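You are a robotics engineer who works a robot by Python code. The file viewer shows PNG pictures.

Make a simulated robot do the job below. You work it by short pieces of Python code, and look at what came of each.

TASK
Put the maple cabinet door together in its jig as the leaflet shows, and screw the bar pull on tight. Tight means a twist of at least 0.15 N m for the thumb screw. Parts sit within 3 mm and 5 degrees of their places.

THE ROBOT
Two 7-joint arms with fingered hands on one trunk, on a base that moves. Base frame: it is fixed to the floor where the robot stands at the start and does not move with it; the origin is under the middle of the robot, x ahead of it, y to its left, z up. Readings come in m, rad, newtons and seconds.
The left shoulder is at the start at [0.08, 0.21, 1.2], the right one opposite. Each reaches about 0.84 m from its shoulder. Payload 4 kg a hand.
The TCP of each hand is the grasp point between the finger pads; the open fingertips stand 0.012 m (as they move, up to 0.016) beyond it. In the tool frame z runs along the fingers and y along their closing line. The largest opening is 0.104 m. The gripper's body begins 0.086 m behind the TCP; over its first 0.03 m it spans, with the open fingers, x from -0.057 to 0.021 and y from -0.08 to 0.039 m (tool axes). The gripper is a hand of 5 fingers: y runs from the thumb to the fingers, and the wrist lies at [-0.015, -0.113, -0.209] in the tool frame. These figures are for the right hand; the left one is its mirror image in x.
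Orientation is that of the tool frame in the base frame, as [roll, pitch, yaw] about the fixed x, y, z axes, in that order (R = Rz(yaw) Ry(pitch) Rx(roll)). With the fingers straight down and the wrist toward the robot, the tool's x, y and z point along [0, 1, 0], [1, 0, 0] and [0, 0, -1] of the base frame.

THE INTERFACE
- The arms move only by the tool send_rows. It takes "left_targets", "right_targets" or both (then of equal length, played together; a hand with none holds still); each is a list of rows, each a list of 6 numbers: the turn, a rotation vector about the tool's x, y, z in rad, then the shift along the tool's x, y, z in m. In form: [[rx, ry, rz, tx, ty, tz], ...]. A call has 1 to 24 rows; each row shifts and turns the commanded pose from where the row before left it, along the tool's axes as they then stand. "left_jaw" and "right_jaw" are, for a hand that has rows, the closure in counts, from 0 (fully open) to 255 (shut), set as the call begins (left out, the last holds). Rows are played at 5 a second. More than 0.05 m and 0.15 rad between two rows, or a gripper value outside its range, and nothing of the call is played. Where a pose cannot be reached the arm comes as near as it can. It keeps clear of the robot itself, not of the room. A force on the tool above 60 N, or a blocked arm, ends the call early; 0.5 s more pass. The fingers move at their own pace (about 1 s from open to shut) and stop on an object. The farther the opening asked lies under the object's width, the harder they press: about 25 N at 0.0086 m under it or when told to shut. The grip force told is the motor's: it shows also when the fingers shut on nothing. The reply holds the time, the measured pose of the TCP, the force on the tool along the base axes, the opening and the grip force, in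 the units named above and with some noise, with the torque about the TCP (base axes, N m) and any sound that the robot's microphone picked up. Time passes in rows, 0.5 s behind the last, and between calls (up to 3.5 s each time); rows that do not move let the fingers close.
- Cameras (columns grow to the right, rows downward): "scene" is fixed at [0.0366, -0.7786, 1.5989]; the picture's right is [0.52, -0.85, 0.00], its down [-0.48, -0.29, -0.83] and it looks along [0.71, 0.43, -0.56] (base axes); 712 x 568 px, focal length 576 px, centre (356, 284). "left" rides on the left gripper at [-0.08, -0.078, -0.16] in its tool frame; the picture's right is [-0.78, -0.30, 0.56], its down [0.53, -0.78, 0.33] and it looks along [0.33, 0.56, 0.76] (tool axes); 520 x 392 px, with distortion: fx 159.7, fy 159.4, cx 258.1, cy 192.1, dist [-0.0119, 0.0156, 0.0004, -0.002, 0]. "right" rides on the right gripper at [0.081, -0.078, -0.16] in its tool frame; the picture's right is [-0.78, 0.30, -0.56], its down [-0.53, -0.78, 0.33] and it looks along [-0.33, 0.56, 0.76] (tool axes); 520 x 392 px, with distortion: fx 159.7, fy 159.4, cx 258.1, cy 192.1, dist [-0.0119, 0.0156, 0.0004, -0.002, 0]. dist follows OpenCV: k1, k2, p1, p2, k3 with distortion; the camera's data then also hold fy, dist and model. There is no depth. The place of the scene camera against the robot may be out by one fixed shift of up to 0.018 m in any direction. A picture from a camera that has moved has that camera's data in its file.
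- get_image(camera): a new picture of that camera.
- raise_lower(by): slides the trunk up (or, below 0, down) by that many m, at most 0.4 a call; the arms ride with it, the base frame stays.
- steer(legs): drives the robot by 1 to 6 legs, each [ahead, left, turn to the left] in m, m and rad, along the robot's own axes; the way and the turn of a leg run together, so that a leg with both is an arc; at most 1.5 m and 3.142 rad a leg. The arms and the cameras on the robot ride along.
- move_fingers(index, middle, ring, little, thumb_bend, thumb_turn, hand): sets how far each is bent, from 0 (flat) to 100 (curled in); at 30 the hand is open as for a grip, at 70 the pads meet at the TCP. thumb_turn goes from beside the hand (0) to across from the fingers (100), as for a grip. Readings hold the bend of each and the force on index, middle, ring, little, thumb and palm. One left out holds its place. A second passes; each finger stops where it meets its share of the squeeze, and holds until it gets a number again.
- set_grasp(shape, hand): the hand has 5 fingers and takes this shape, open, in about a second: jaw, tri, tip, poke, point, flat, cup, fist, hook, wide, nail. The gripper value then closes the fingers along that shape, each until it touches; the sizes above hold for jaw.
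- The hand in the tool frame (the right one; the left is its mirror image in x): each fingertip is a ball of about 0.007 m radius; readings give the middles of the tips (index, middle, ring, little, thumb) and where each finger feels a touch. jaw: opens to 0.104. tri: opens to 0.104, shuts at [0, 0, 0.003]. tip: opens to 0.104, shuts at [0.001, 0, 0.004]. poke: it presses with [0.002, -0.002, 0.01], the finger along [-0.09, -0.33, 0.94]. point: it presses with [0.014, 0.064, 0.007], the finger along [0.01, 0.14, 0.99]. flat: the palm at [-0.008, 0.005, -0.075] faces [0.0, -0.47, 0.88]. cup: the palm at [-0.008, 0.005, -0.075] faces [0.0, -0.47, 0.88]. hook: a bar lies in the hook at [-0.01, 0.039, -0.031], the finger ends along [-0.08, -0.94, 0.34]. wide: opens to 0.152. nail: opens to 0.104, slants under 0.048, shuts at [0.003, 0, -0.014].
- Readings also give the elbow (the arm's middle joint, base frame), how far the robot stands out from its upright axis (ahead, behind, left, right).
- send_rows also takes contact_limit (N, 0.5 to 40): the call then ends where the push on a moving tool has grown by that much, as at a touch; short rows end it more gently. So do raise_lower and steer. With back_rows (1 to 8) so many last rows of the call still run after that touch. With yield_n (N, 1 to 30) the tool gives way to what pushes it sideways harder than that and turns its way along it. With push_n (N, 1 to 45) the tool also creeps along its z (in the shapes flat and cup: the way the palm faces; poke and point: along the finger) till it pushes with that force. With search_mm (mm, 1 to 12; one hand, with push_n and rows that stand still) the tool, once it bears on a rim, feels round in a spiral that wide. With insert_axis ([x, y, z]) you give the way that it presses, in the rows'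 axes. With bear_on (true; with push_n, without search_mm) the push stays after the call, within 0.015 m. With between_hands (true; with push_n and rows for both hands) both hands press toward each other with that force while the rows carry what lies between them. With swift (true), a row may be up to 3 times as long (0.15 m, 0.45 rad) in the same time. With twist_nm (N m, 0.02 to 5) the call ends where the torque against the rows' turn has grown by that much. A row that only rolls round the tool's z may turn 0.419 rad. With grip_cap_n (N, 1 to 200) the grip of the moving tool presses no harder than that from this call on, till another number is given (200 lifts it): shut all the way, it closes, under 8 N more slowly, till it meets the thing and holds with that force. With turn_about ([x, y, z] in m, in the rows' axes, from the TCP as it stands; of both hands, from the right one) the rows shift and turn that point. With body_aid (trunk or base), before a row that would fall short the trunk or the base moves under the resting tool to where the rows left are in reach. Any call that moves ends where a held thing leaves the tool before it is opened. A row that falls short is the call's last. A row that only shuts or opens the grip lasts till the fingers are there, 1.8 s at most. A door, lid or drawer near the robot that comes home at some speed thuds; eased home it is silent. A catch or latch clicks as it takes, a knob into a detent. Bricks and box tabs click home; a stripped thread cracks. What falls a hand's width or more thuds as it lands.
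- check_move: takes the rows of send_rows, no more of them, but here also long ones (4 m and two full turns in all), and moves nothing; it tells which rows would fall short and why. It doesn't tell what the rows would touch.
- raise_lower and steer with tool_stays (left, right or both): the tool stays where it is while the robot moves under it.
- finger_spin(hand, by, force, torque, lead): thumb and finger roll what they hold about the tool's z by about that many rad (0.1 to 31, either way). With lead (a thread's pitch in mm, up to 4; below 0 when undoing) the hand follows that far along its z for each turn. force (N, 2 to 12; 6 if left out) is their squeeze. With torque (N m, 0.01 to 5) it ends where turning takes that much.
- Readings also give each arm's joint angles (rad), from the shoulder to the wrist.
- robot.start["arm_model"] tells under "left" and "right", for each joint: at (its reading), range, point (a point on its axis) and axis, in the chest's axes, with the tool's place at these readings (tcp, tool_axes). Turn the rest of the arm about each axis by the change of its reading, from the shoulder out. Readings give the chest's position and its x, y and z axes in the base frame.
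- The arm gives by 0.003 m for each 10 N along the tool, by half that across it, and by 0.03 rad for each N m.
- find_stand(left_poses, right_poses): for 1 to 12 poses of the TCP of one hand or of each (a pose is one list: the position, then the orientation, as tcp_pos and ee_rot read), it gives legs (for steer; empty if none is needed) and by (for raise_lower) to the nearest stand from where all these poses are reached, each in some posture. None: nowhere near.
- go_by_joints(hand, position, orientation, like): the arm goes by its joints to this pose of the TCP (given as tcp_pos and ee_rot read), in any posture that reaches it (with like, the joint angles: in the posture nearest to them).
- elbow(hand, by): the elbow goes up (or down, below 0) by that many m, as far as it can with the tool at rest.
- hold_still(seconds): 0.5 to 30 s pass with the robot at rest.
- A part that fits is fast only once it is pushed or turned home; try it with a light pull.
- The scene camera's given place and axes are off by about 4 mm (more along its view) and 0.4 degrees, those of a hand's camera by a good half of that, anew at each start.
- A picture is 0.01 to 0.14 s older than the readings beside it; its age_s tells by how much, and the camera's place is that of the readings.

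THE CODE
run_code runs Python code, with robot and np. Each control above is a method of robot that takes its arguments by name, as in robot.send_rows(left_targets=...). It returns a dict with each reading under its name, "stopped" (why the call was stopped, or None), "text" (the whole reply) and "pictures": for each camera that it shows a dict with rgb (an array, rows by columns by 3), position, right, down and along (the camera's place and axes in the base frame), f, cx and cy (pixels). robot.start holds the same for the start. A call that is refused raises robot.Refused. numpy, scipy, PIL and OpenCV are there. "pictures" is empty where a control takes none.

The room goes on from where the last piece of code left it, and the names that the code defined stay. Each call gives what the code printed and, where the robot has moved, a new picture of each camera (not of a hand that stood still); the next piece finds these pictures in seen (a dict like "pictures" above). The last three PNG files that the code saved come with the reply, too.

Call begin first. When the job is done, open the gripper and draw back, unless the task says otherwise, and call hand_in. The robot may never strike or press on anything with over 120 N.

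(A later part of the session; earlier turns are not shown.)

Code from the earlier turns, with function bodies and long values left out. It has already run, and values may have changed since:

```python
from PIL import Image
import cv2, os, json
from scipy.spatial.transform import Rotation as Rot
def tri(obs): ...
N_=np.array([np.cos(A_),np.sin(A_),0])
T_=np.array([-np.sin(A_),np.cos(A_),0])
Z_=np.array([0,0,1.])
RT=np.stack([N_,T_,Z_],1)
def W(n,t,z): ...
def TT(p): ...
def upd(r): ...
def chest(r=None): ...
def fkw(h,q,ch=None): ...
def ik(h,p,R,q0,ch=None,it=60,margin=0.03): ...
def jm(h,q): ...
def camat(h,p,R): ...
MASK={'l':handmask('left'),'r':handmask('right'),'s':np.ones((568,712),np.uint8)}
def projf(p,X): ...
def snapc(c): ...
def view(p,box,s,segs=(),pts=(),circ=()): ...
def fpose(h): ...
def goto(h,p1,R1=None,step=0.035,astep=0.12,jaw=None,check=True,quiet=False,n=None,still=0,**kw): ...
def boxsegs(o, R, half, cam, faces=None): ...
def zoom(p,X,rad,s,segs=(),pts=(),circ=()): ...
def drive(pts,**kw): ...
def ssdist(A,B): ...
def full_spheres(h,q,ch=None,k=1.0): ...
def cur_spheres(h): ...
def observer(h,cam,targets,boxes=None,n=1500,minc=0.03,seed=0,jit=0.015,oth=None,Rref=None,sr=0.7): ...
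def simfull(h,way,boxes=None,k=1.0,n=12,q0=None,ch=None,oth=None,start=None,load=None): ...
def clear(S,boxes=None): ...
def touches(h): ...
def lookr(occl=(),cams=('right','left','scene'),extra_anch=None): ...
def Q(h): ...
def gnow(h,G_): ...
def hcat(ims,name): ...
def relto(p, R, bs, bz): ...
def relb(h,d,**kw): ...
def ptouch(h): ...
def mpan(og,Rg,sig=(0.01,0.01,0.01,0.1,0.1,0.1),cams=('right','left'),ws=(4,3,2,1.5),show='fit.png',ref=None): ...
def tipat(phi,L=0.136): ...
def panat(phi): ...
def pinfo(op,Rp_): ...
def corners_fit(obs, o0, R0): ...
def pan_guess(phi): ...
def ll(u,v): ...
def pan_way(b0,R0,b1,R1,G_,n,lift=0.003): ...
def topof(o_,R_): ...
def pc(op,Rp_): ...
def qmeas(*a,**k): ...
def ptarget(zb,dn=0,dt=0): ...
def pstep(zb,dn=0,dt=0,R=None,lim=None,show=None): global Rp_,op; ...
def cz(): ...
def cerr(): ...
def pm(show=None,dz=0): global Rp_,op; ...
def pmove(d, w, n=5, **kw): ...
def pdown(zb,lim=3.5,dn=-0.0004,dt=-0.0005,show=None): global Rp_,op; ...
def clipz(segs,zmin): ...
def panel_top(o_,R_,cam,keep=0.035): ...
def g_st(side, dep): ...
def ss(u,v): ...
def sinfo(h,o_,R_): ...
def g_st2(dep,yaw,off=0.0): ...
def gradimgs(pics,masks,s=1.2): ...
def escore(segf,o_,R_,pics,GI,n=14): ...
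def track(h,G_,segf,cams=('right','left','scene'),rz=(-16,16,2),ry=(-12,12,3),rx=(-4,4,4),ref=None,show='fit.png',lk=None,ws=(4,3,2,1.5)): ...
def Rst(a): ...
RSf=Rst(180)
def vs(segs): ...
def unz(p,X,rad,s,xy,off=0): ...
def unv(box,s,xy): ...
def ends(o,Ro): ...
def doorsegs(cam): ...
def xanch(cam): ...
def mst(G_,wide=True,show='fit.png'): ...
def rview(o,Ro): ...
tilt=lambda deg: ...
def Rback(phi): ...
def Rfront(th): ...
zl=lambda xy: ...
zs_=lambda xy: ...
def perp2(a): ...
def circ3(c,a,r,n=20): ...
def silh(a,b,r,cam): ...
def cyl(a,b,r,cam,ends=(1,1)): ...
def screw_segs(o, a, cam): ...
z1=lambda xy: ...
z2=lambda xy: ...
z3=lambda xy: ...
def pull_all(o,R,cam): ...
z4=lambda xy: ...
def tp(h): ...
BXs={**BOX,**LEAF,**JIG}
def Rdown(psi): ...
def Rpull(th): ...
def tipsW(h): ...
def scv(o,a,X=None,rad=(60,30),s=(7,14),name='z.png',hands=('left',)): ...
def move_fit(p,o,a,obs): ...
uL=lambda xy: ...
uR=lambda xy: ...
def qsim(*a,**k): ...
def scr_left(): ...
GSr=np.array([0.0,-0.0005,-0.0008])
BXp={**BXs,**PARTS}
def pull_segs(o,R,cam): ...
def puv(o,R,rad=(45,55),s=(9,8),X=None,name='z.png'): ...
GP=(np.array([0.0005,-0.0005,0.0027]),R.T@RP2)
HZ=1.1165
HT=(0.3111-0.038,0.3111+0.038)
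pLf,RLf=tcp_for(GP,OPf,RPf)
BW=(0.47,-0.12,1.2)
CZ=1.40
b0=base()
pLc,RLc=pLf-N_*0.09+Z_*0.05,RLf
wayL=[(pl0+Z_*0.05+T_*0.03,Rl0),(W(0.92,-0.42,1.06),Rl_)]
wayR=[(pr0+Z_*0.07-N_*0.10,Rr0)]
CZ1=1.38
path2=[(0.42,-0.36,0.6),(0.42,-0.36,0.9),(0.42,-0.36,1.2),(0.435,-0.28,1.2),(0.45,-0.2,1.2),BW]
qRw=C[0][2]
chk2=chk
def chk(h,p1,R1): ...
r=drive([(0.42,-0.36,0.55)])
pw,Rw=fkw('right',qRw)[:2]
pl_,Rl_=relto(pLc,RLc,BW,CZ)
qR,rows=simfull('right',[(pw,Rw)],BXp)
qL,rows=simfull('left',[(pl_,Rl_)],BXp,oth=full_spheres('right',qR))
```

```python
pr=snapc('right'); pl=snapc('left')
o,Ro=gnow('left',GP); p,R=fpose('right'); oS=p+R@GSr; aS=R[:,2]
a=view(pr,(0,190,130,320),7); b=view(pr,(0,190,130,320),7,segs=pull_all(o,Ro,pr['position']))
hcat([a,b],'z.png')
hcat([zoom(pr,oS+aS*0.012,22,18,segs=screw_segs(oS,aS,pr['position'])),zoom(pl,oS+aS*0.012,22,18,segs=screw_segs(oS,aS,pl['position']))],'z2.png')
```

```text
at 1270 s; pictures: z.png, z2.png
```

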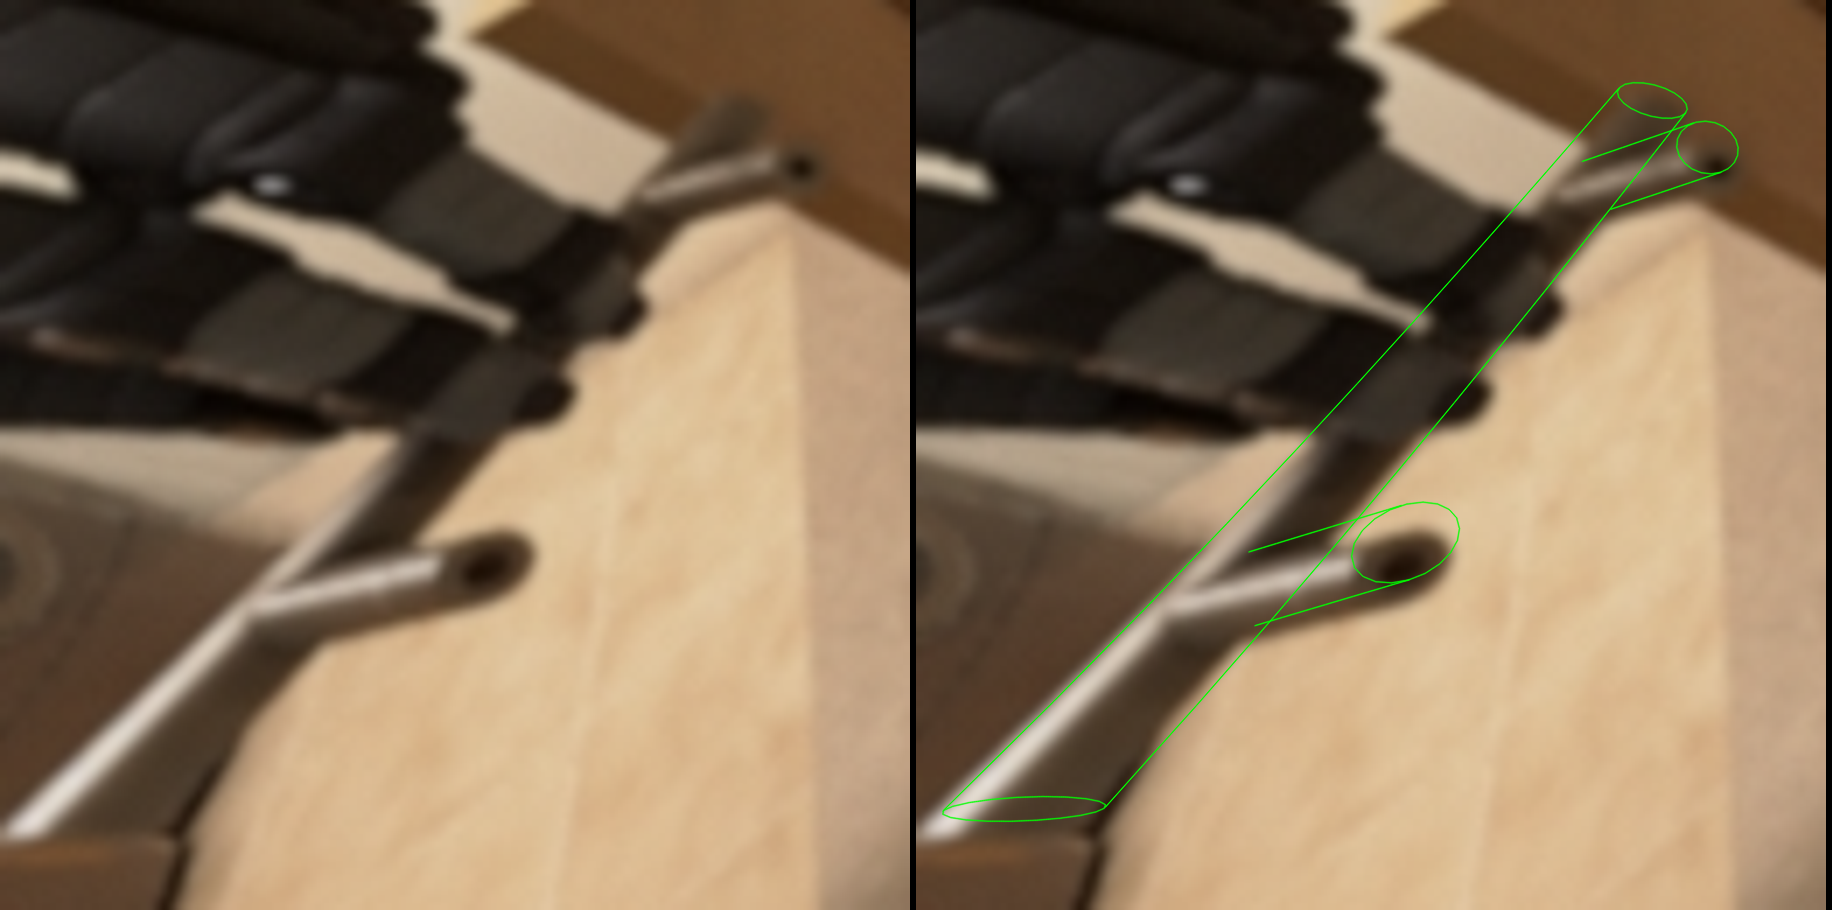

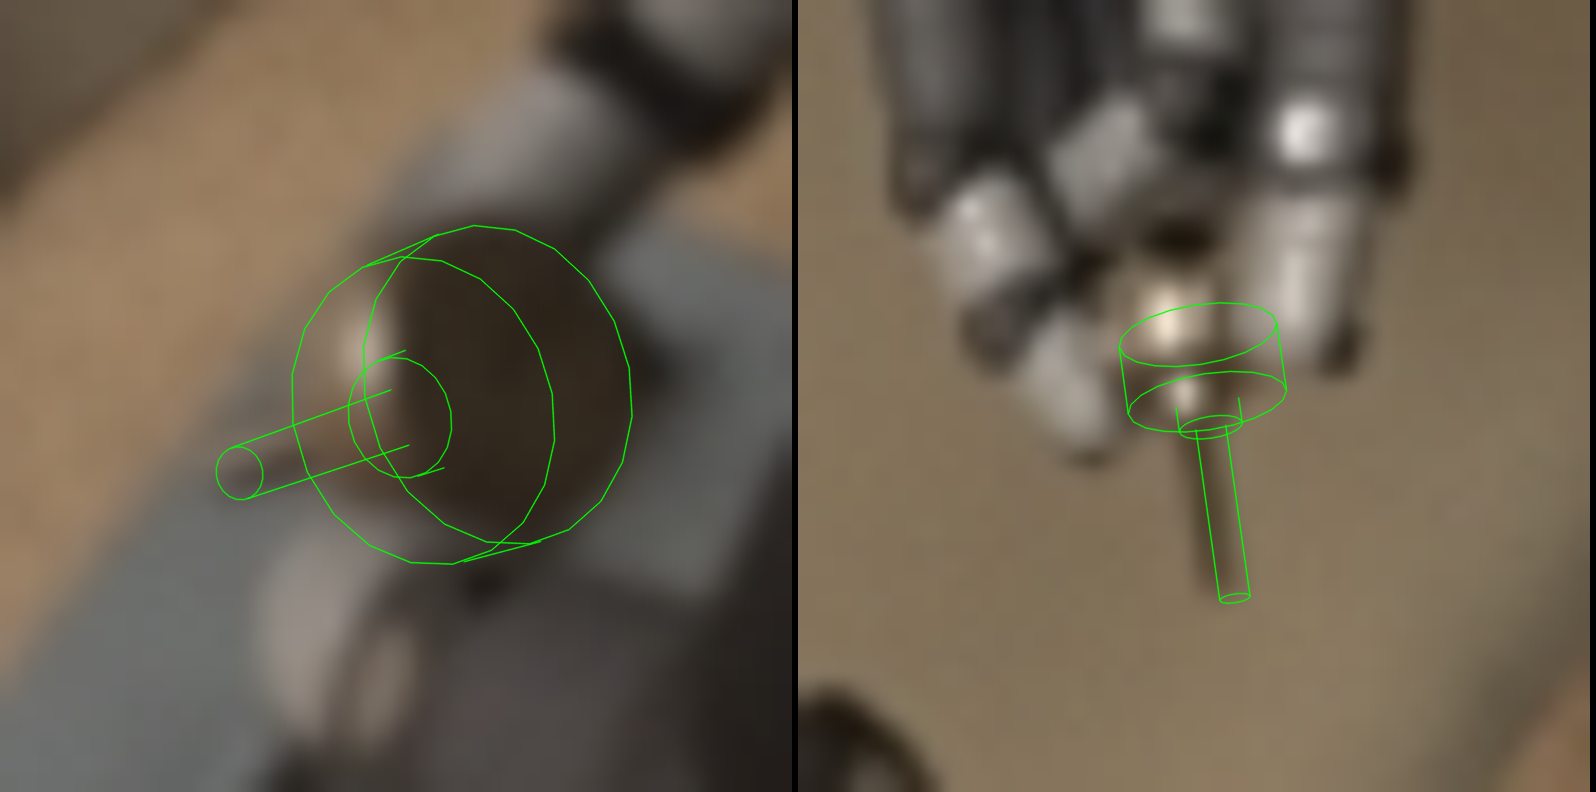

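```python
r=drive([(0.42,-0.36,1.2)])
r=drive([(0.47,-0.33,1.2)])
print(len(touches('left')),len(touches('right')))
```

```text
base [ 0.4195 -0.3553  1.197 ] z 1.3812 None
   left [0.5941 0.0738 1.1488] clear (0.336, 'table') elbow [ 0.21 -0.04  1.14]
   right [0.8196 0.0646 1.099 ] clear (0.14, 'wshelf') elbow [ 0.72 -0.31  1.1 ]
base [ 0.4728 -0.3283  1.202 ] z 1.3797 None
   left [0.6458 0.1016 1.1479] clear (0.331, 'table') elbow [ 0.26 -0.02  1.14]
   right [0.8723 0.0923 1.0972] clear (0.116, 'wshelf') elbow [ 0.78 -0.28  1.1 ]
3 2
at 1274 s; pictures: scene, right, left
```

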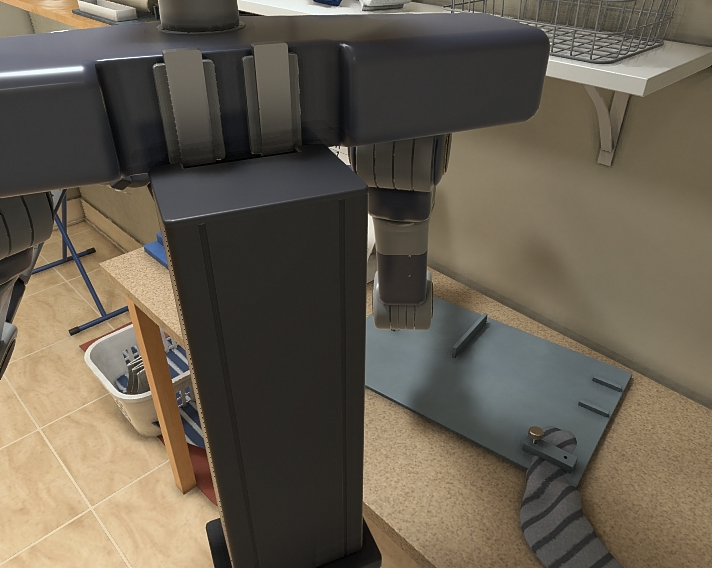

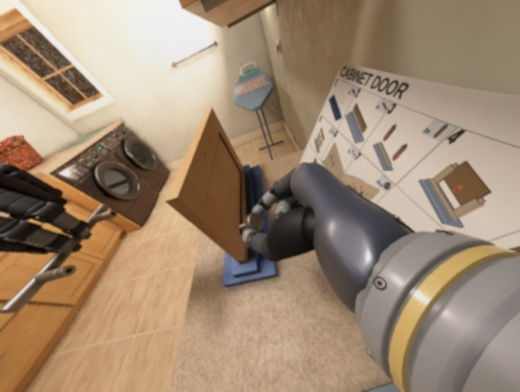

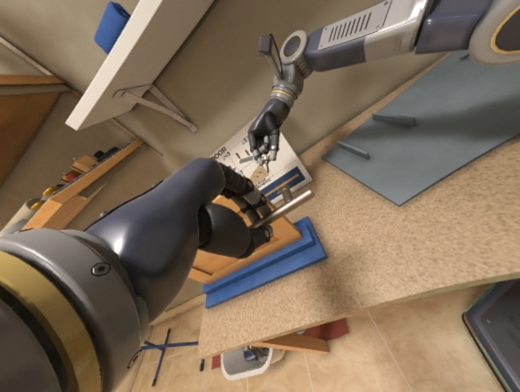

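```python
r=drive([(0.47,-0.12,1.2)])
r=upd(robot.raise_lower(by=CZ-chest()[0][2])); print(r['stopped'],chest()[0][2])
print(len(touches('left')),len(touches('right')),clear(cur_spheres('right'),BXp))
pics,masks=lookr([],cams=('right','left'))
def holes(nface): return [s for t_ in HT for s in circ3(W(nface,t_,HZ),N_,0.0027,12)]
def topsegs(cam): return vs(boxsegs(W(0.7767,0.3111,1.1157),RSf,[.01,.18,.0262],cam))
hcat([zoom(pics['right'],W(0.787,0.311,1.1165),75,6,segs=holes(0.7867)+topsegs(pics['right']['position'])),zoom(pics['left'],W(0.767,0.27,1.1165),75,6,segs=holes(0.7667)+topsegs(pics['left']['position']))],'z.png')
```

```text
base [ 0.4684 -0.1139  1.2   ] z 1.3808 None
   left [0.6402 0.3132 1.1468] clear (0.211, 'woodshelf') elbow [0.25 0.19 1.13]
   right [0.8659 0.3032 1.099 ] clear (0.099, 'leaflet') elbow [ 0.77 -0.07  1.1 ]
None 1.3999
3 2 (0.04, 'door')
  refcam [-0.  -0.2  0.   0.   0.1 -0.1] 165 0.1
  refcam [ 0.1  0.3  0.1 -0.2  0.3  0.4] 246 0.12
at 1277 s; pictures: scene, right, left, z.png
```

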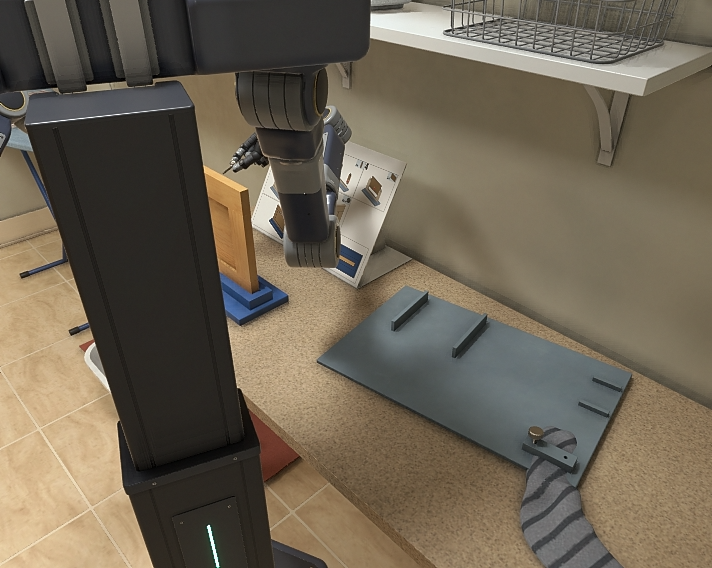

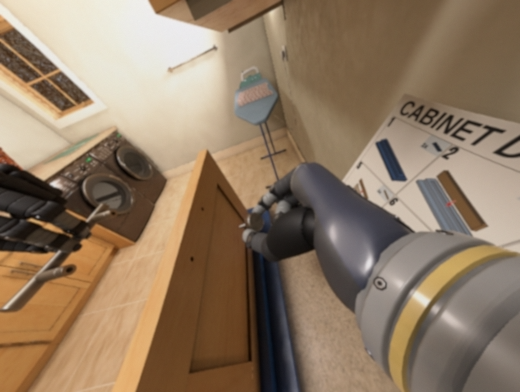

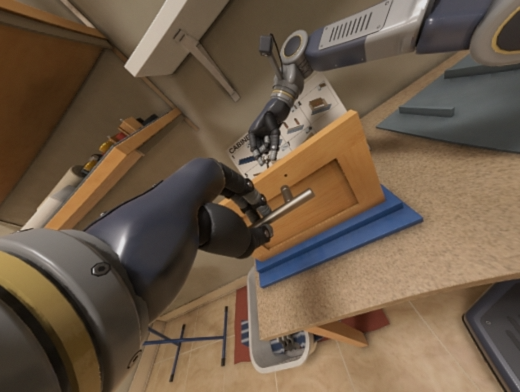

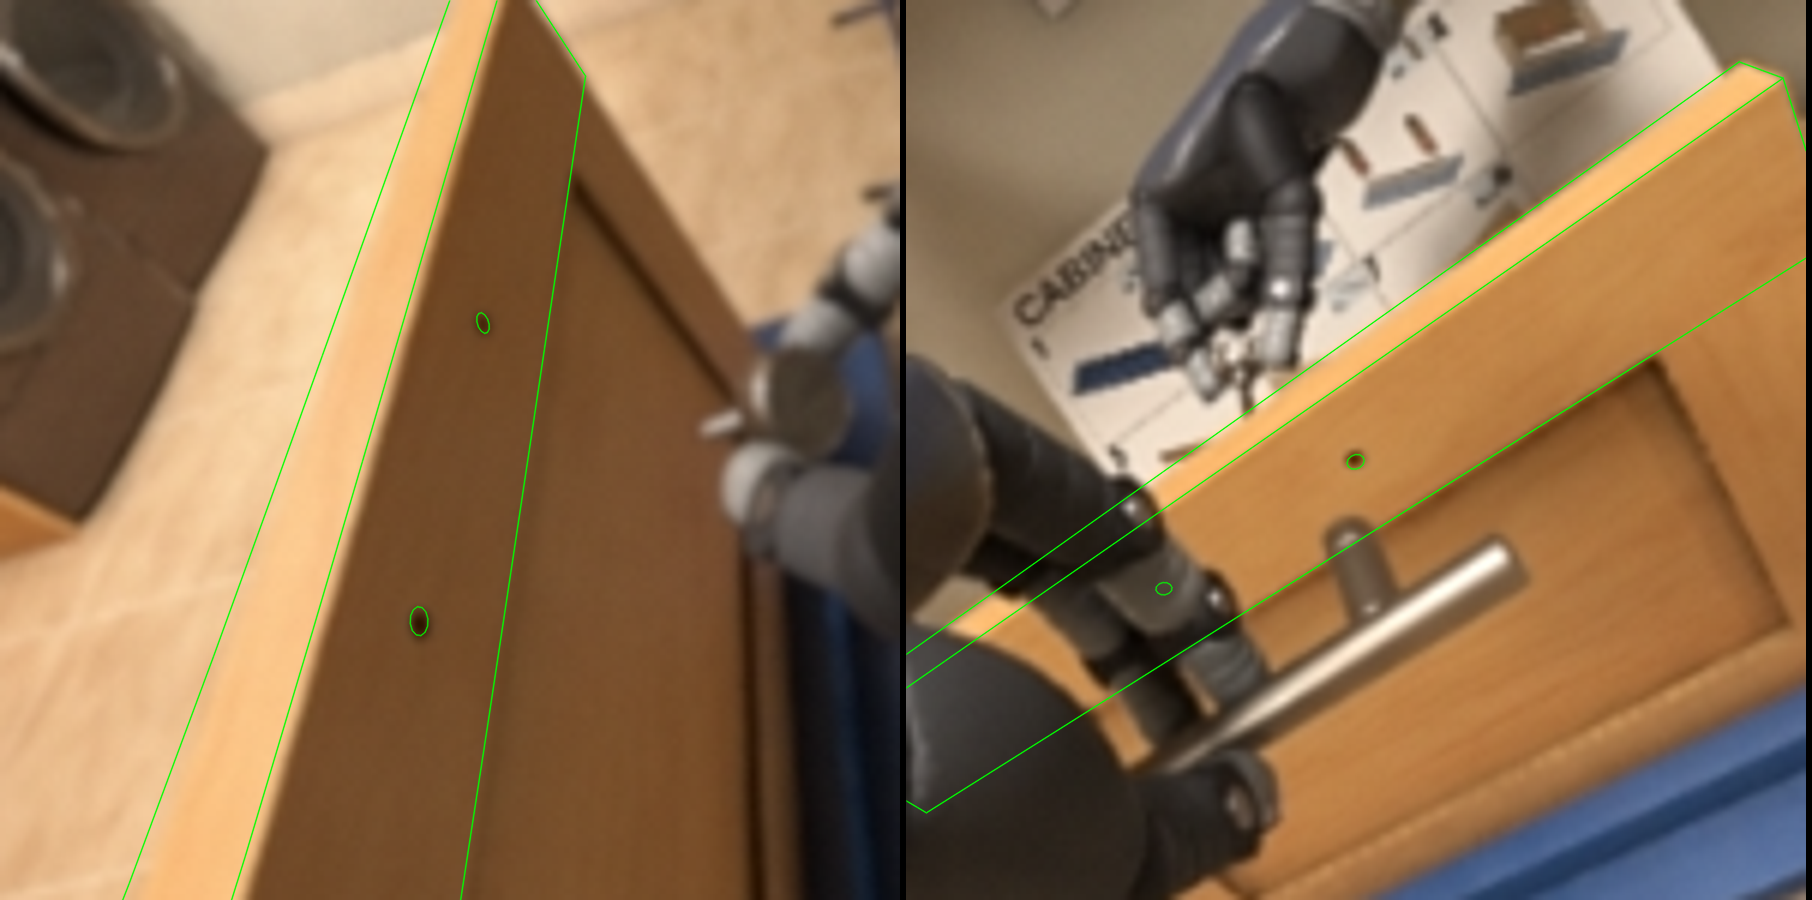

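```python
q,rows=simfull('left',[(pLf-N_*0.015,RLf)],BXs)
goto('left',pLf-N_*0.04+Z_*0.01,RLf,step=0.012,astep=0.05,quiet=True)
goto('left',pLf-N_*0.015,RLf,step=0.006,astep=0.05,still=3)
print(np.round(Q('left'),2),tp('left'))
BXd={**BXp,'pullpos':([0.70,0.245,1.108],[0.767,0.377,1.125])}
tg=[W(0.76,HT[0],HZ),W(0.76,HT[1],HZ),W(0.735,0.25,HZ)]
OB={}
for cam in ((0.735,0.16,1.125),(0.73,0.14,1.15),(0.72,0.10,1.14),(0.765,0.235,1.21),(0.775,0.25,1.22)):
    ob=observer('right',W(*cam),tg,BXd,n=700,minc=0.025)
    if ob is not None: OB[cam]=ob; print(cam,np.round(TT(ob[0]),3),np.round(RT.T@ob[1],2)[:,1:].T.tolist(),np.round(ob[2],2))
```

```text
sim [ 0.31  0.68 -0.92  1.52  1.06 -1.05 -0.54] clear (-0.017, 'door') other 0.069 err 0.0001 jm 0.75
left T [0.7191 0.3098 1.119 ] z [ 0.343 -0.029 -0.939] y [ 0.939 -0.004  0.343] F [-0.5 -0.6 -0.8] M [-0.01  0.02  0.  ] op 0.0071 gf 14.1 | stop: None
  > left_mean force (n t z) [-0.15 -0.13 -1.14]
[ 0.31  0.67 -0.91  1.54  1.06 -1.06 -0.55] [[-9.0, 8.9, 3.6], [7.9, 8.8, 3.7], [25.1, -4.8, -65.7], [37.0, -5.8, -70.5], [-1.1, -11.2, 3.2]]
no observer pose 0
(0.73, 0.14, 1.15) [0.654 0.269 1.04 ] [[0.74, 0.4, -0.54], [-0.49, 0.87, -0.02]] [ 0.51 -0.54 -0.55  1.77  0.95 -0.26  0.72]
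(0.72, 0.1, 1.14) [0.649 0.195 0.991] [[0.67, 0.64, -0.37], [-0.74, 0.64, -0.22]] [ 0.56 -0.59 -0.24  1.75  1.22 -0.81  0.02]
(0.765, 0.235, 1.21) [0.841 0.294 1.035] [[0.16, 0.99, -0.05], [-0.07, -0.04, -1.0]] [ 0.47  0.38 -0.47  1.63  0.33 -1.38 -0.13]
(0.775, 0.25, 1.22) [0.851 0.309 1.045] [[0.16, 0.99, -0.05], [-0.07, -0.04, -1.0]] [ 0.46  0.46 -0.47  1.57  0.36 -1.39 -0.11]
at 1280 s; pictures: scene, left
```

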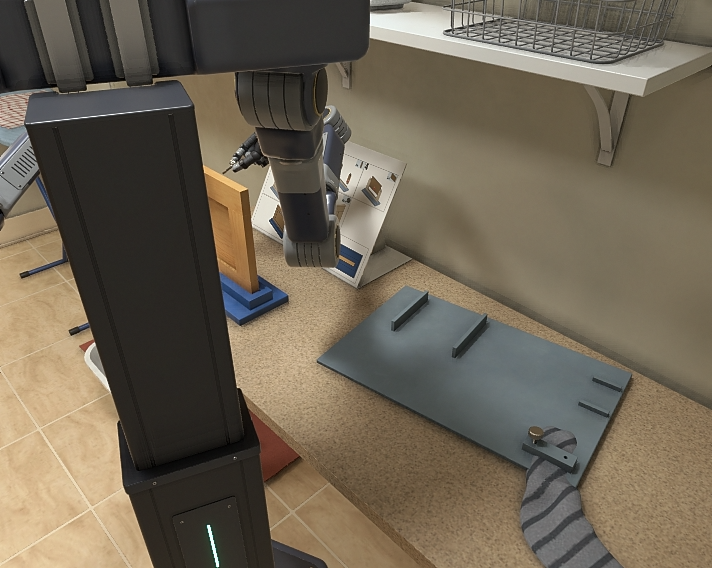

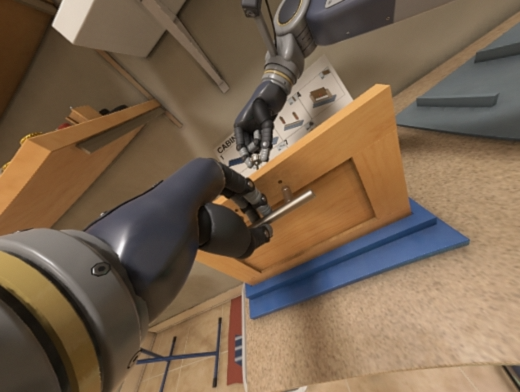

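```python
camT=camat('right',np.zeros(3),np.eye(3))['position']; print(camT)
dmR=cv2.distanceTransform(np.pad(MASK['r'],1),cv2.DIST_L2,3)[1:-1,1:-1]
def ovr(cam,tgs,q0=None):
    out=[]; oth=cur_spheres('left'); q0=Q('right') if q0 is None else q0
    for be in (0,10,20,30):
      for ga in (0,15,30,45):
        for ps_ in (-30,-15,0,15):
            R_=Rot.from_rotvec(-T_*np.radians(be)).as_matrix()@Rot.from_rotvec(N_*np.radians(ga)).as_matrix()@Rdown(90+ps_)
            p_=W(*cam)-R_@camT; c=camat('right',p_,R_); uv=projf(c,np.array(tgs))
            if uv.min()<12 or uv[:,0].max()>508 or uv[:,1].max()>380 or dmR[uv[:,1].astype(int),uv[:,0].astype(int)].min()<8: continue
            q,e=ik('right',p_,R_,q0)[:2]
            if e>0.001: continue
            S=full_spheres('right',q,k=0.6); cl=clear(S,BXd); 
            out.append((round(min(cl[0]*12,jm('right',q),ssdist(S,oth)*10),2),be,ga,ps_,cl,round(jm('right',q),2),round(ssdist(S,oth),3),np.round(TT(p_),3),np.round(uv).tolist(),p_,R_))
    out.sort(key=lambda a:-a[0]); return out
OV={}
for cam in ((0.752,0.14,1.18),(0.745,0.10,1.16),(0.755,0.19,1.19),(0.76,0.26,1.215)):
    o_=ovr(cam,tg); OV[cam]=o_
    print(cam); 
    for r_ in o_[:2]: print('  ',r_[:9])
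```

```text
[ 0.0807 -0.0765 -0.159 ]
(0.752, 0.14, 1.18)
   (0.23, 0, 0, -15, (0.019, 'door'), 0.61, 0.099, array([0.85 , 0.193, 1.021]), [[233.0, 57.0], [246.0, 13.0], [186.0, 45.0]])
   (0.23, 0, 0, 0, (0.019, 'door'), 0.61, 0.07, array([0.833, 0.217, 1.021]), [[271.0, 93.0], [289.0, 61.0], [233.0, 79.0]])
(0.745, 0.1, 1.16)
   (0.25, 0, 30, -30, (0.021, 'door'), 0.58, 0.114, array([0.853, 0.202, 1.035]), [[176.0, 105.0], [172.0, 86.0], [138.0, 100.0]])
   (0.25, 10, 15, -15, (0.021, 'door'), 0.52, 0.105, array([0.866, 0.192, 1.039]), [[224.0, 71.0], [228.0, 52.0], [191.0, 51.0]])
(0.755, 0.19, 1.19)
   (0.32, 0, 0, -15, (0.027, 'door'), 0.66, 0.068, array([0.853, 0.243, 1.031]), [[208.0, 112.0], [229.0, 50.0], [144.0, 115.0]])
   (0.32, 0, 15, -15, (0.027, 'door'), 0.74, 0.056, array([0.853, 0.282, 1.05 ]), [[191.0, 157.0], [207.0, 105.0], [125.0, 165.0]])
(0.76, 0.26, 1.215)
   (0.27, 0, 0, 0, (0.029, 'door'), 0.66, 0.027, array([0.841, 0.337, 1.056]), [[159.0, 235.0], [221.0, 145.0], [48.0, 265.0]])
   (0.26, 0, 0, -30, (0.032, 'door'), 0.6, 0.026, array([0.868, 0.286, 1.056]), [[143.0, 233.0], [154.0, 112.0], [41.0, 309.0]])
at 1280 s; pictures: none, as the robot has not moved
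```

```python
RV=Rdown(75); V=lambda n,t,z,R_=None: W(n,t,z)-(RV if R_ is None else R_)@camT
way=[(V(0.78,0.21,1.22),RV),(V(0.757,0.225,1.205),RV)]
q,rows=simfull('right',way,BXd,k=0.6)
assert rows[:,0].min()>0.02 and rows[:,1].min()>0.03
for p_,R_ in way: goto('right',p_,R_,step=0.012,astep=0.06,quiet=True,still=2)
pr=snapc('right'); pl=snapc('left'); o,Ro=gnow('left',GP)
Image.fromarray(view(pr,(60,30,300,260),5,segs=holes(0.7667)+topsegs(pr['position'])+pull_all(o,Ro,pr['position']))).save('z.png')
```

```text
sim [ 0.55  0.33 -0.44  1.77  0.26 -1.43 -0.15] clear (0.054, 'door') other 0.071 err 0.0000 jm 0.56
  sim [ 0.5   0.31 -0.47  1.74  0.21 -1.37 -0.08] clear (0.034, 'door') other 0.053 err 0.0000 jm 0.59
at 1285 s; pictures: scene, right, z.png
```

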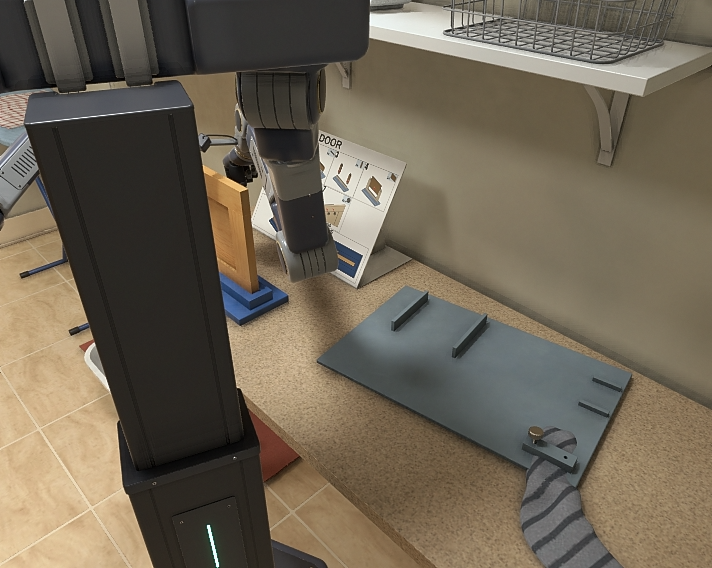

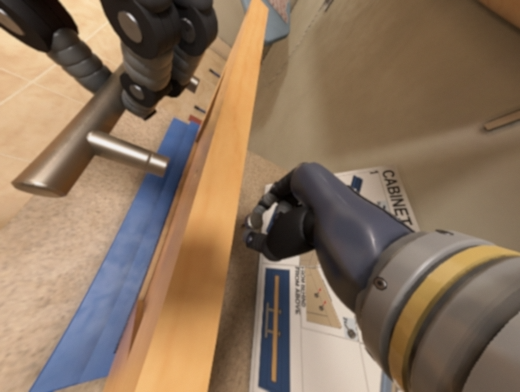

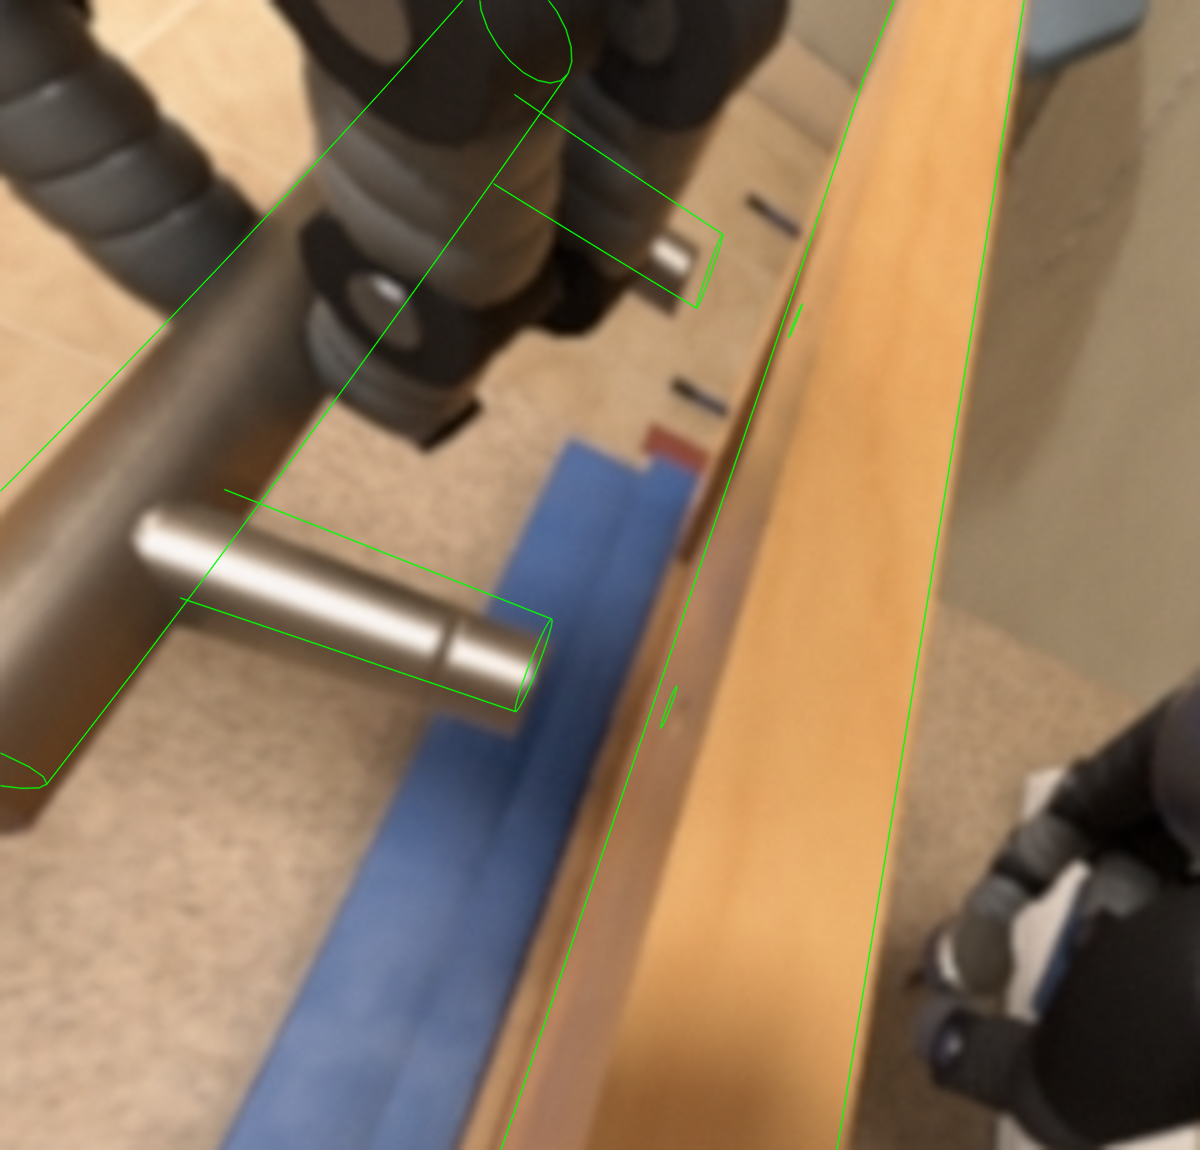

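```python
def ovr(cam,tgs,q0=None):
    out=[]; oth=cur_spheres('left'); q0=Q('right') if q0 is None else q0
    for be in (0,12,24,36):
      for ga in (-15,0,15,30):
        for ps_ in (-45,-30,-15,0):
            R_=Rot.from_rotvec(-T_*np.radians(be)).as_matrix()@Rot.from_rotvec(N_*np.radians(ga)).as_matrix()@Rdown(90+ps_)
            p_=W(*cam)-R_@camT; c=camat('right',p_,R_); uv=projf(c,np.array(tgs))
            if uv.min()<15 or uv[:,0].max()>508 or uv[:,1].max()>380 or dmR[uv[:,1].astype(int),uv[:,0].astype(int)].min()<8: continue
            q,e=ik('right',p_,R_,q0)[:2]
            if e>0.001: continue
            S=full_spheres('right',q,k=0.6); cl=clear(S,BXd); 
            out.append((round(min(cl[0]*12,jm('right',q),ssdist(S,oth)*10),2),be,ga,ps_,cl,round(jm('right',q),2),round(ssdist(S,oth),3),np.round(TT(p_),3),np.round(uv).tolist(),p_,R_))
    out.sort(key=lambda a:-a[0]); return out
tg2=[W(0.765,HT[0],HZ),W(0.765,HT[1],HZ),W(0.75,HT[0],HZ)]
for cam in ((0.735,0.23,1.205),(0.735,0.16,1.18),(0.735,0.10,1.16),(0.74,0.08,1.14)):
    o_=ovr(cam,tg2); OV[cam]=o_
    print(cam); 
    for r_ in o_[:3]: print('  ',r_[:9])
```

```text
(0.735, 0.23, 1.205)
   (0.44, 24, 0, -15, (0.044, 'door'), 0.64, 0.044, array([0.889, 0.283, 1.099]), [[155.0, 173.0], [193.0, 89.0], [123.0, 157.0]])
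   (0.44, 24, 15, -30, (0.043, 'door'), 0.66, 0.044, array([0.894, 0.296, 1.115]), [[122.0, 226.0], [138.0, 128.0], [75.0, 221.0]])
   (0.44, 24, 15, -15, (0.04, 'door'), 0.72, 0.044, array([0.881, 0.322, 1.117]), [[135.0, 222.0], [175.0, 138.0], [98.0, 209.0]])
(0.735, 0.16, 1.18)
   (0.32, 24, 0, -15, (0.027, 'door'), 0.54, 0.085, array([0.889, 0.213, 1.074]), [[215.0, 75.0], [233.0, 26.0], [196.0, 50.0]])
   (0.32, 24, 15, -15, (0.027, 'door'), 0.55, 0.069, array([0.881, 0.252, 1.092]), [[196.0, 125.0], [209.0, 88.0], [178.0, 107.0]])
   (0.32, 24, 30, -15, (0.027, 'door'), 0.58, 0.062, array([0.87 , 0.285, 1.118]), [[179.0, 170.0], [191.0, 136.0], [160.0, 155.0]])
(0.735, 0.1, 1.16)
   (0.32, 12, 15, -30, (0.027, 'door'), 0.46, 0.134, array([0.871, 0.166, 1.039]), [[190.0, 52.0], [185.0, 23.0], [169.0, 35.0]])
   (0.32, 12, 30, -45, (0.027, 'door'), 0.51, 0.143, array([0.873, 0.177, 1.047]), [[136.0, 97.0], [122.0, 72.0], [109.0, 87.0]])
   (0.32, 24, 15, -30, (0.027, 'door'), 0.41, 0.136, array([0.894, 0.166, 1.07 ]), [[175.0, 49.0], [173.0, 19.0], [153.0, 26.0]])
(0.74, 0.08, 1.14)
   (0.44, 12, 30, -45, (0.037, 'door'), 0.56, 0.165, array([0.878, 0.157, 1.027]), [[125.0, 59.0], [113.0, 42.0], [96.0, 44.0]])
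   (0.44, 12, 30, -30, (0.037, 'door'), 0.56, 0.129, array([0.872, 0.182, 1.04 ]), [[182.0, 84.0], [177.0, 71.0], [164.0, 72.0]])
   (0.44, 24, 30, -45, (0.037, 'door'), 0.53, 0.164, array([0.898, 0.157, 1.058]), [[115.0, 61.0], [105.0, 43.0], [84.0, 41.0]])
at 1285 s; pictures: none, as the robot has not moved
```

```python
RV=Rot.from_rotvec(-T_*np.radians(24)).as_matrix()@Rot.from_rotvec(N_*np.radians(15)).as_matrix()@Rdown(75)
VC=[(0.735,0.23,1.205),(0.735,0.165,1.18),(0.735,0.115,1.15)]
way=[(V(*c),RV) for c in VC]
q,rows=simfull('right',way,BXd,k=0.6)
assert rows[:,0].min()>0.02 and rows[:,1].min()>0.03
A0=[]
for p_,R_ in way:
    goto('right',p_,R_,step=0.012,astep=0.06,quiet=True,still=2); A0.append(snapc('right'))
L0=snapc('left')
XR=W(0.76,HT[0],HZ); XL=W(0.76,HT[1],HZ)
hcat([zoom(p,XR,30,10) for p in A0],'z.png'); hcat([zoom(p,XL,20,14) for p in A0],'z2.png')
```

```text
sim [ 0.45  0.27 -0.53  1.85 -0.09 -1.06 -0.15] clear (0.034, 'door') other 0.044 err 0.0000 jm 0.65
  sim [ 0.57 -0.   -0.48  2.01 -0.02 -0.96 -0.38] clear (0.027, 'door') other 0.049 err 0.0001 jm 0.56
  sim [ 0.62 -0.23 -0.35  2.07  0.15 -0.83 -0.65] clear (0.013, 'door') other 0.068 err 0.0001 jm 0.50
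Traceback (most recent call last):
  File "code294", line 5, in <module>
    assert rows[:,0].min()>0.02 and rows[:,1].min()>0.03
           ^^^^^^^^^^^^^^^^^^^^^^^^^^^^^^^^^^^^^^^^^^^^^
AssertionError
at 1285 s; pictures: none, as the robot has not moved
```

```python
VC=[(0.735,0.23,1.205),(0.735,0.165,1.182),(0.737,0.10,1.168)]
way=[(V(*c),RV) for c in VC]
q,rows=simfull('right',way,BXd,k=0.6)
assert rows[:,0].min()>0.02 and rows[:,1].min()>0.03
A0=[]
for p_,R_ in way:
    goto('right',p_,R_,step=0.012,astep=0.06,quiet=True,still=2); A0.append(snapc('right'))
L0=snapc('left')
XR=W(0.76,HT[0],HZ); XL=W(0.76,HT[1],HZ)
hcat([zoom(p,XR,30,10) for p in A0],'z.png'); hcat([zoom(p,XL,20,15) for p in A0],'z2.png')
```

```text
sim [ 0.45  0.27 -0.53  1.85 -0.09 -1.06 -0.15] clear (0.034, 'door') other 0.044 err 0.0000 jm 0.65
  sim [ 0.57 -0.   -0.48  2.01 -0.02 -0.97 -0.38] clear (0.029, 'door') other 0.049 err 0.0001 jm 0.56
  sim [ 0.64 -0.25 -0.33  2.14  0.19 -0.9  -0.69] clear (0.022, 'door') other 0.070 err 0.0001 jm 0.42
at 1291 s; pictures: scene, right, z.png, z2.png
```

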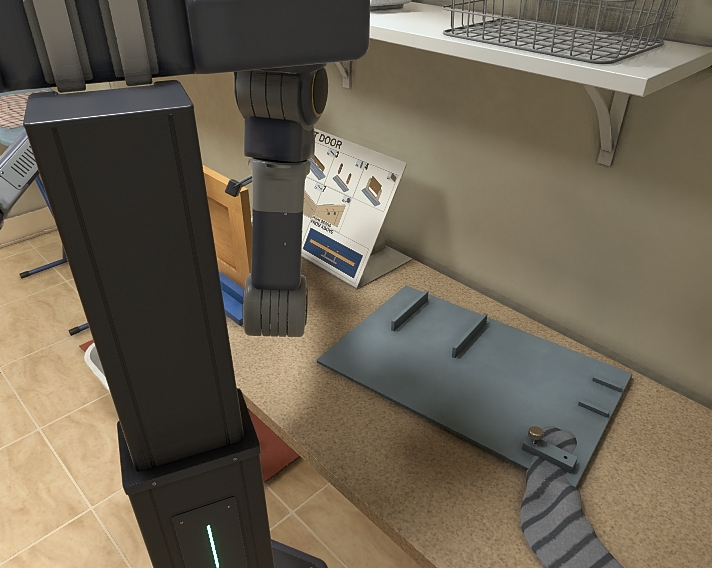

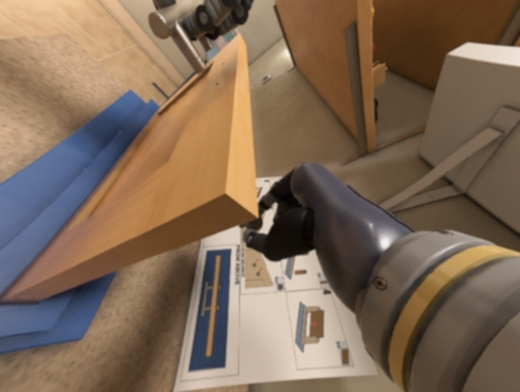

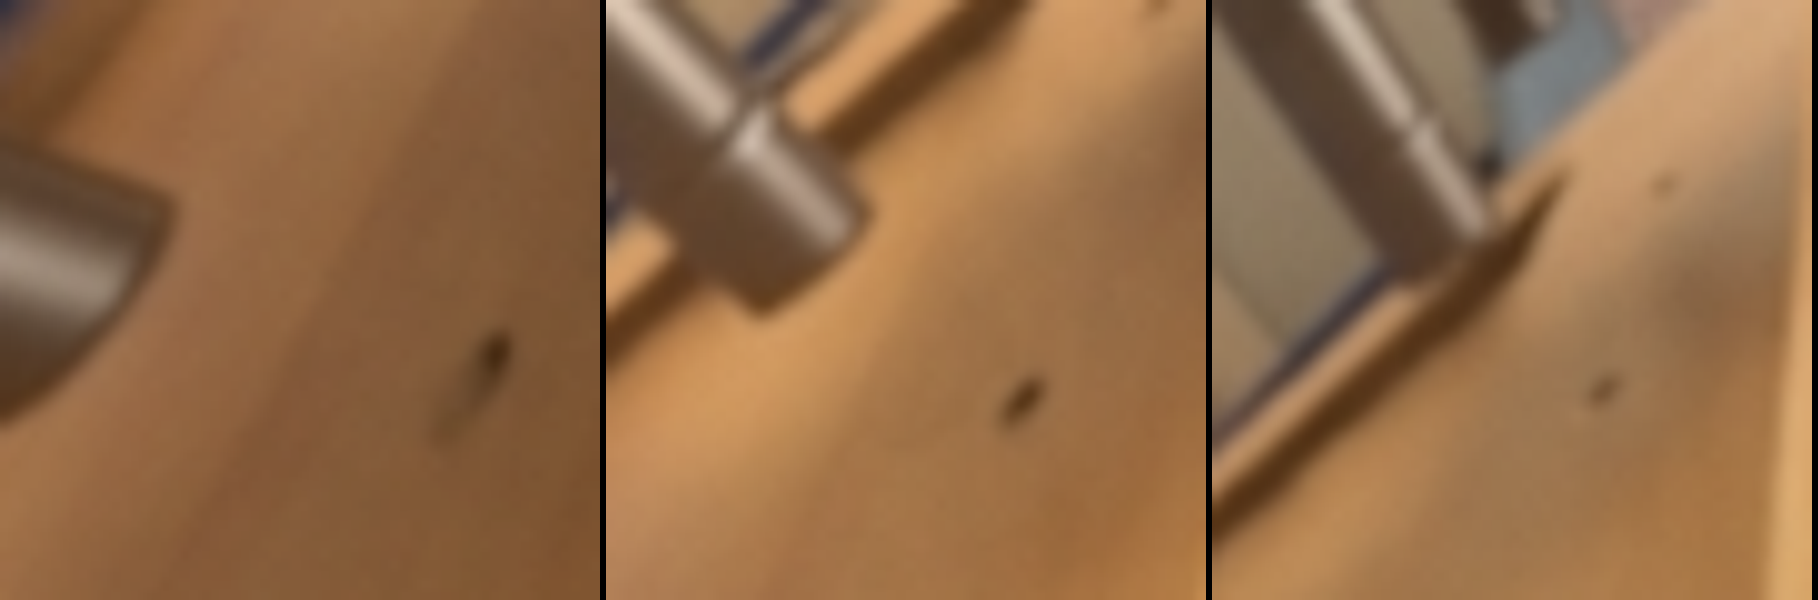

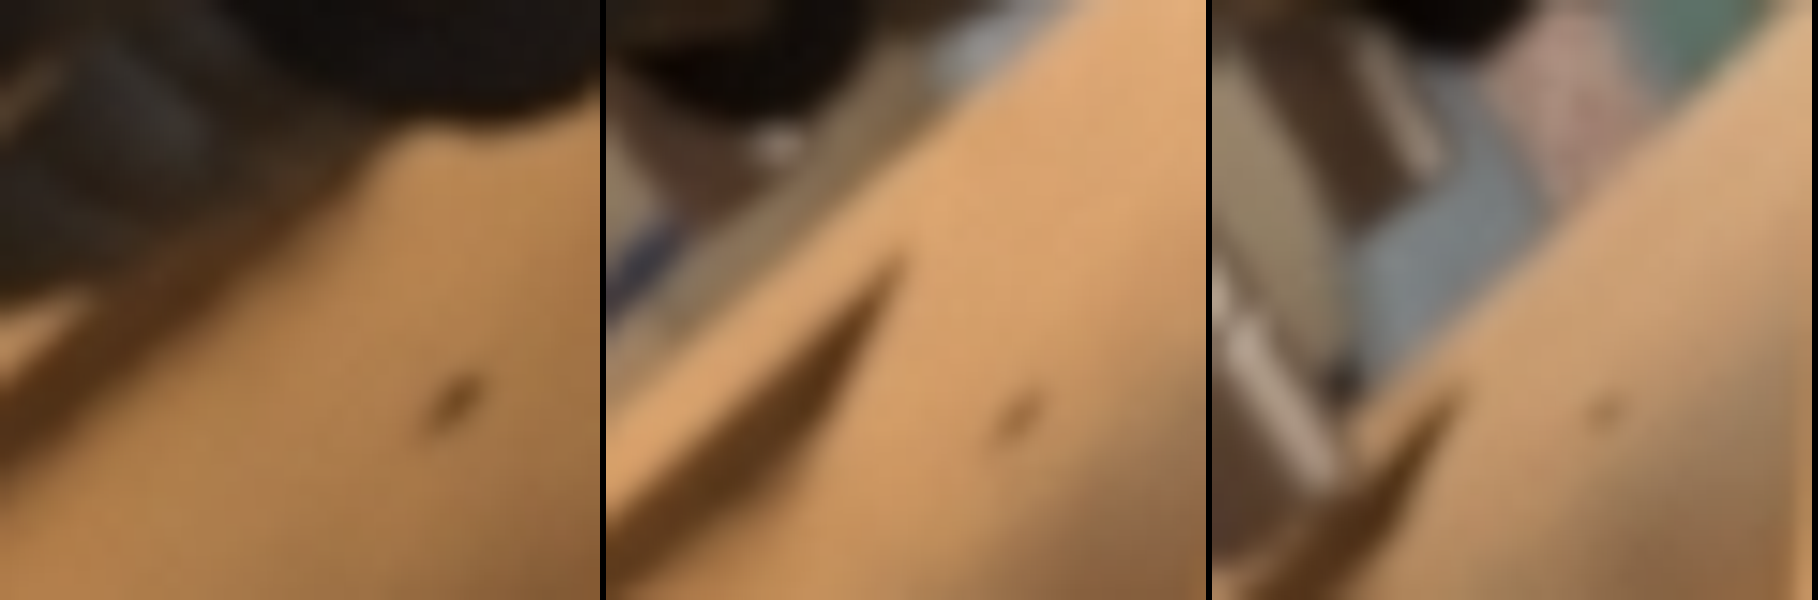

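```python
hr=[(473,385),(1022,402),(1603,391)]; hl=[(455,402),(1019,416),(1605,411)]
HR,e=tri([(A0[i],*unz(A0[i],XR,30,10,hr[i],606*i)) for i in range(3)]); print('hole R',TT(HR),e)
HL,e=tri([(A0[i],*unz(A0[i],XL,20,15,hl[i],606*i)) for i in range(3)]); print('hole L',TT(HL),e, np.linalg.norm(HL-HR))
o,Ro=gnow('left',GP)
ims=[view(p,(projf(p,XR)[0][0]-130,max(projf(p,XR)[0][1]-120,0),projf(p,XR)[0][0]+40,max(projf(p,XR)[0][1]-120,0)+170),3.6,segs=pull_all(o,Ro,p['position'])) for p in A0]
hcat(ims,'z.png')
print([(projf(p,XR)[0][0]-130,max(projf(p,XR)[0][1]-120,0)) for p in A0])
```

```text
hole R [0.7678 0.2713 1.1183] [0.0006 0.0001 0.0006]
hole L [0.7682 0.3504 1.1173] [0.0006 0.0001 0.0005] 0.0791236134408786
[(np.float64(-7.090305238783998), np.float64(98.3058896626909)), (np.float64(55.70728118897517), np.float64(0.9158817326706696)), (np.float64(78.6666234280384), 0)]
at 1291 s; pictures: z.png
```

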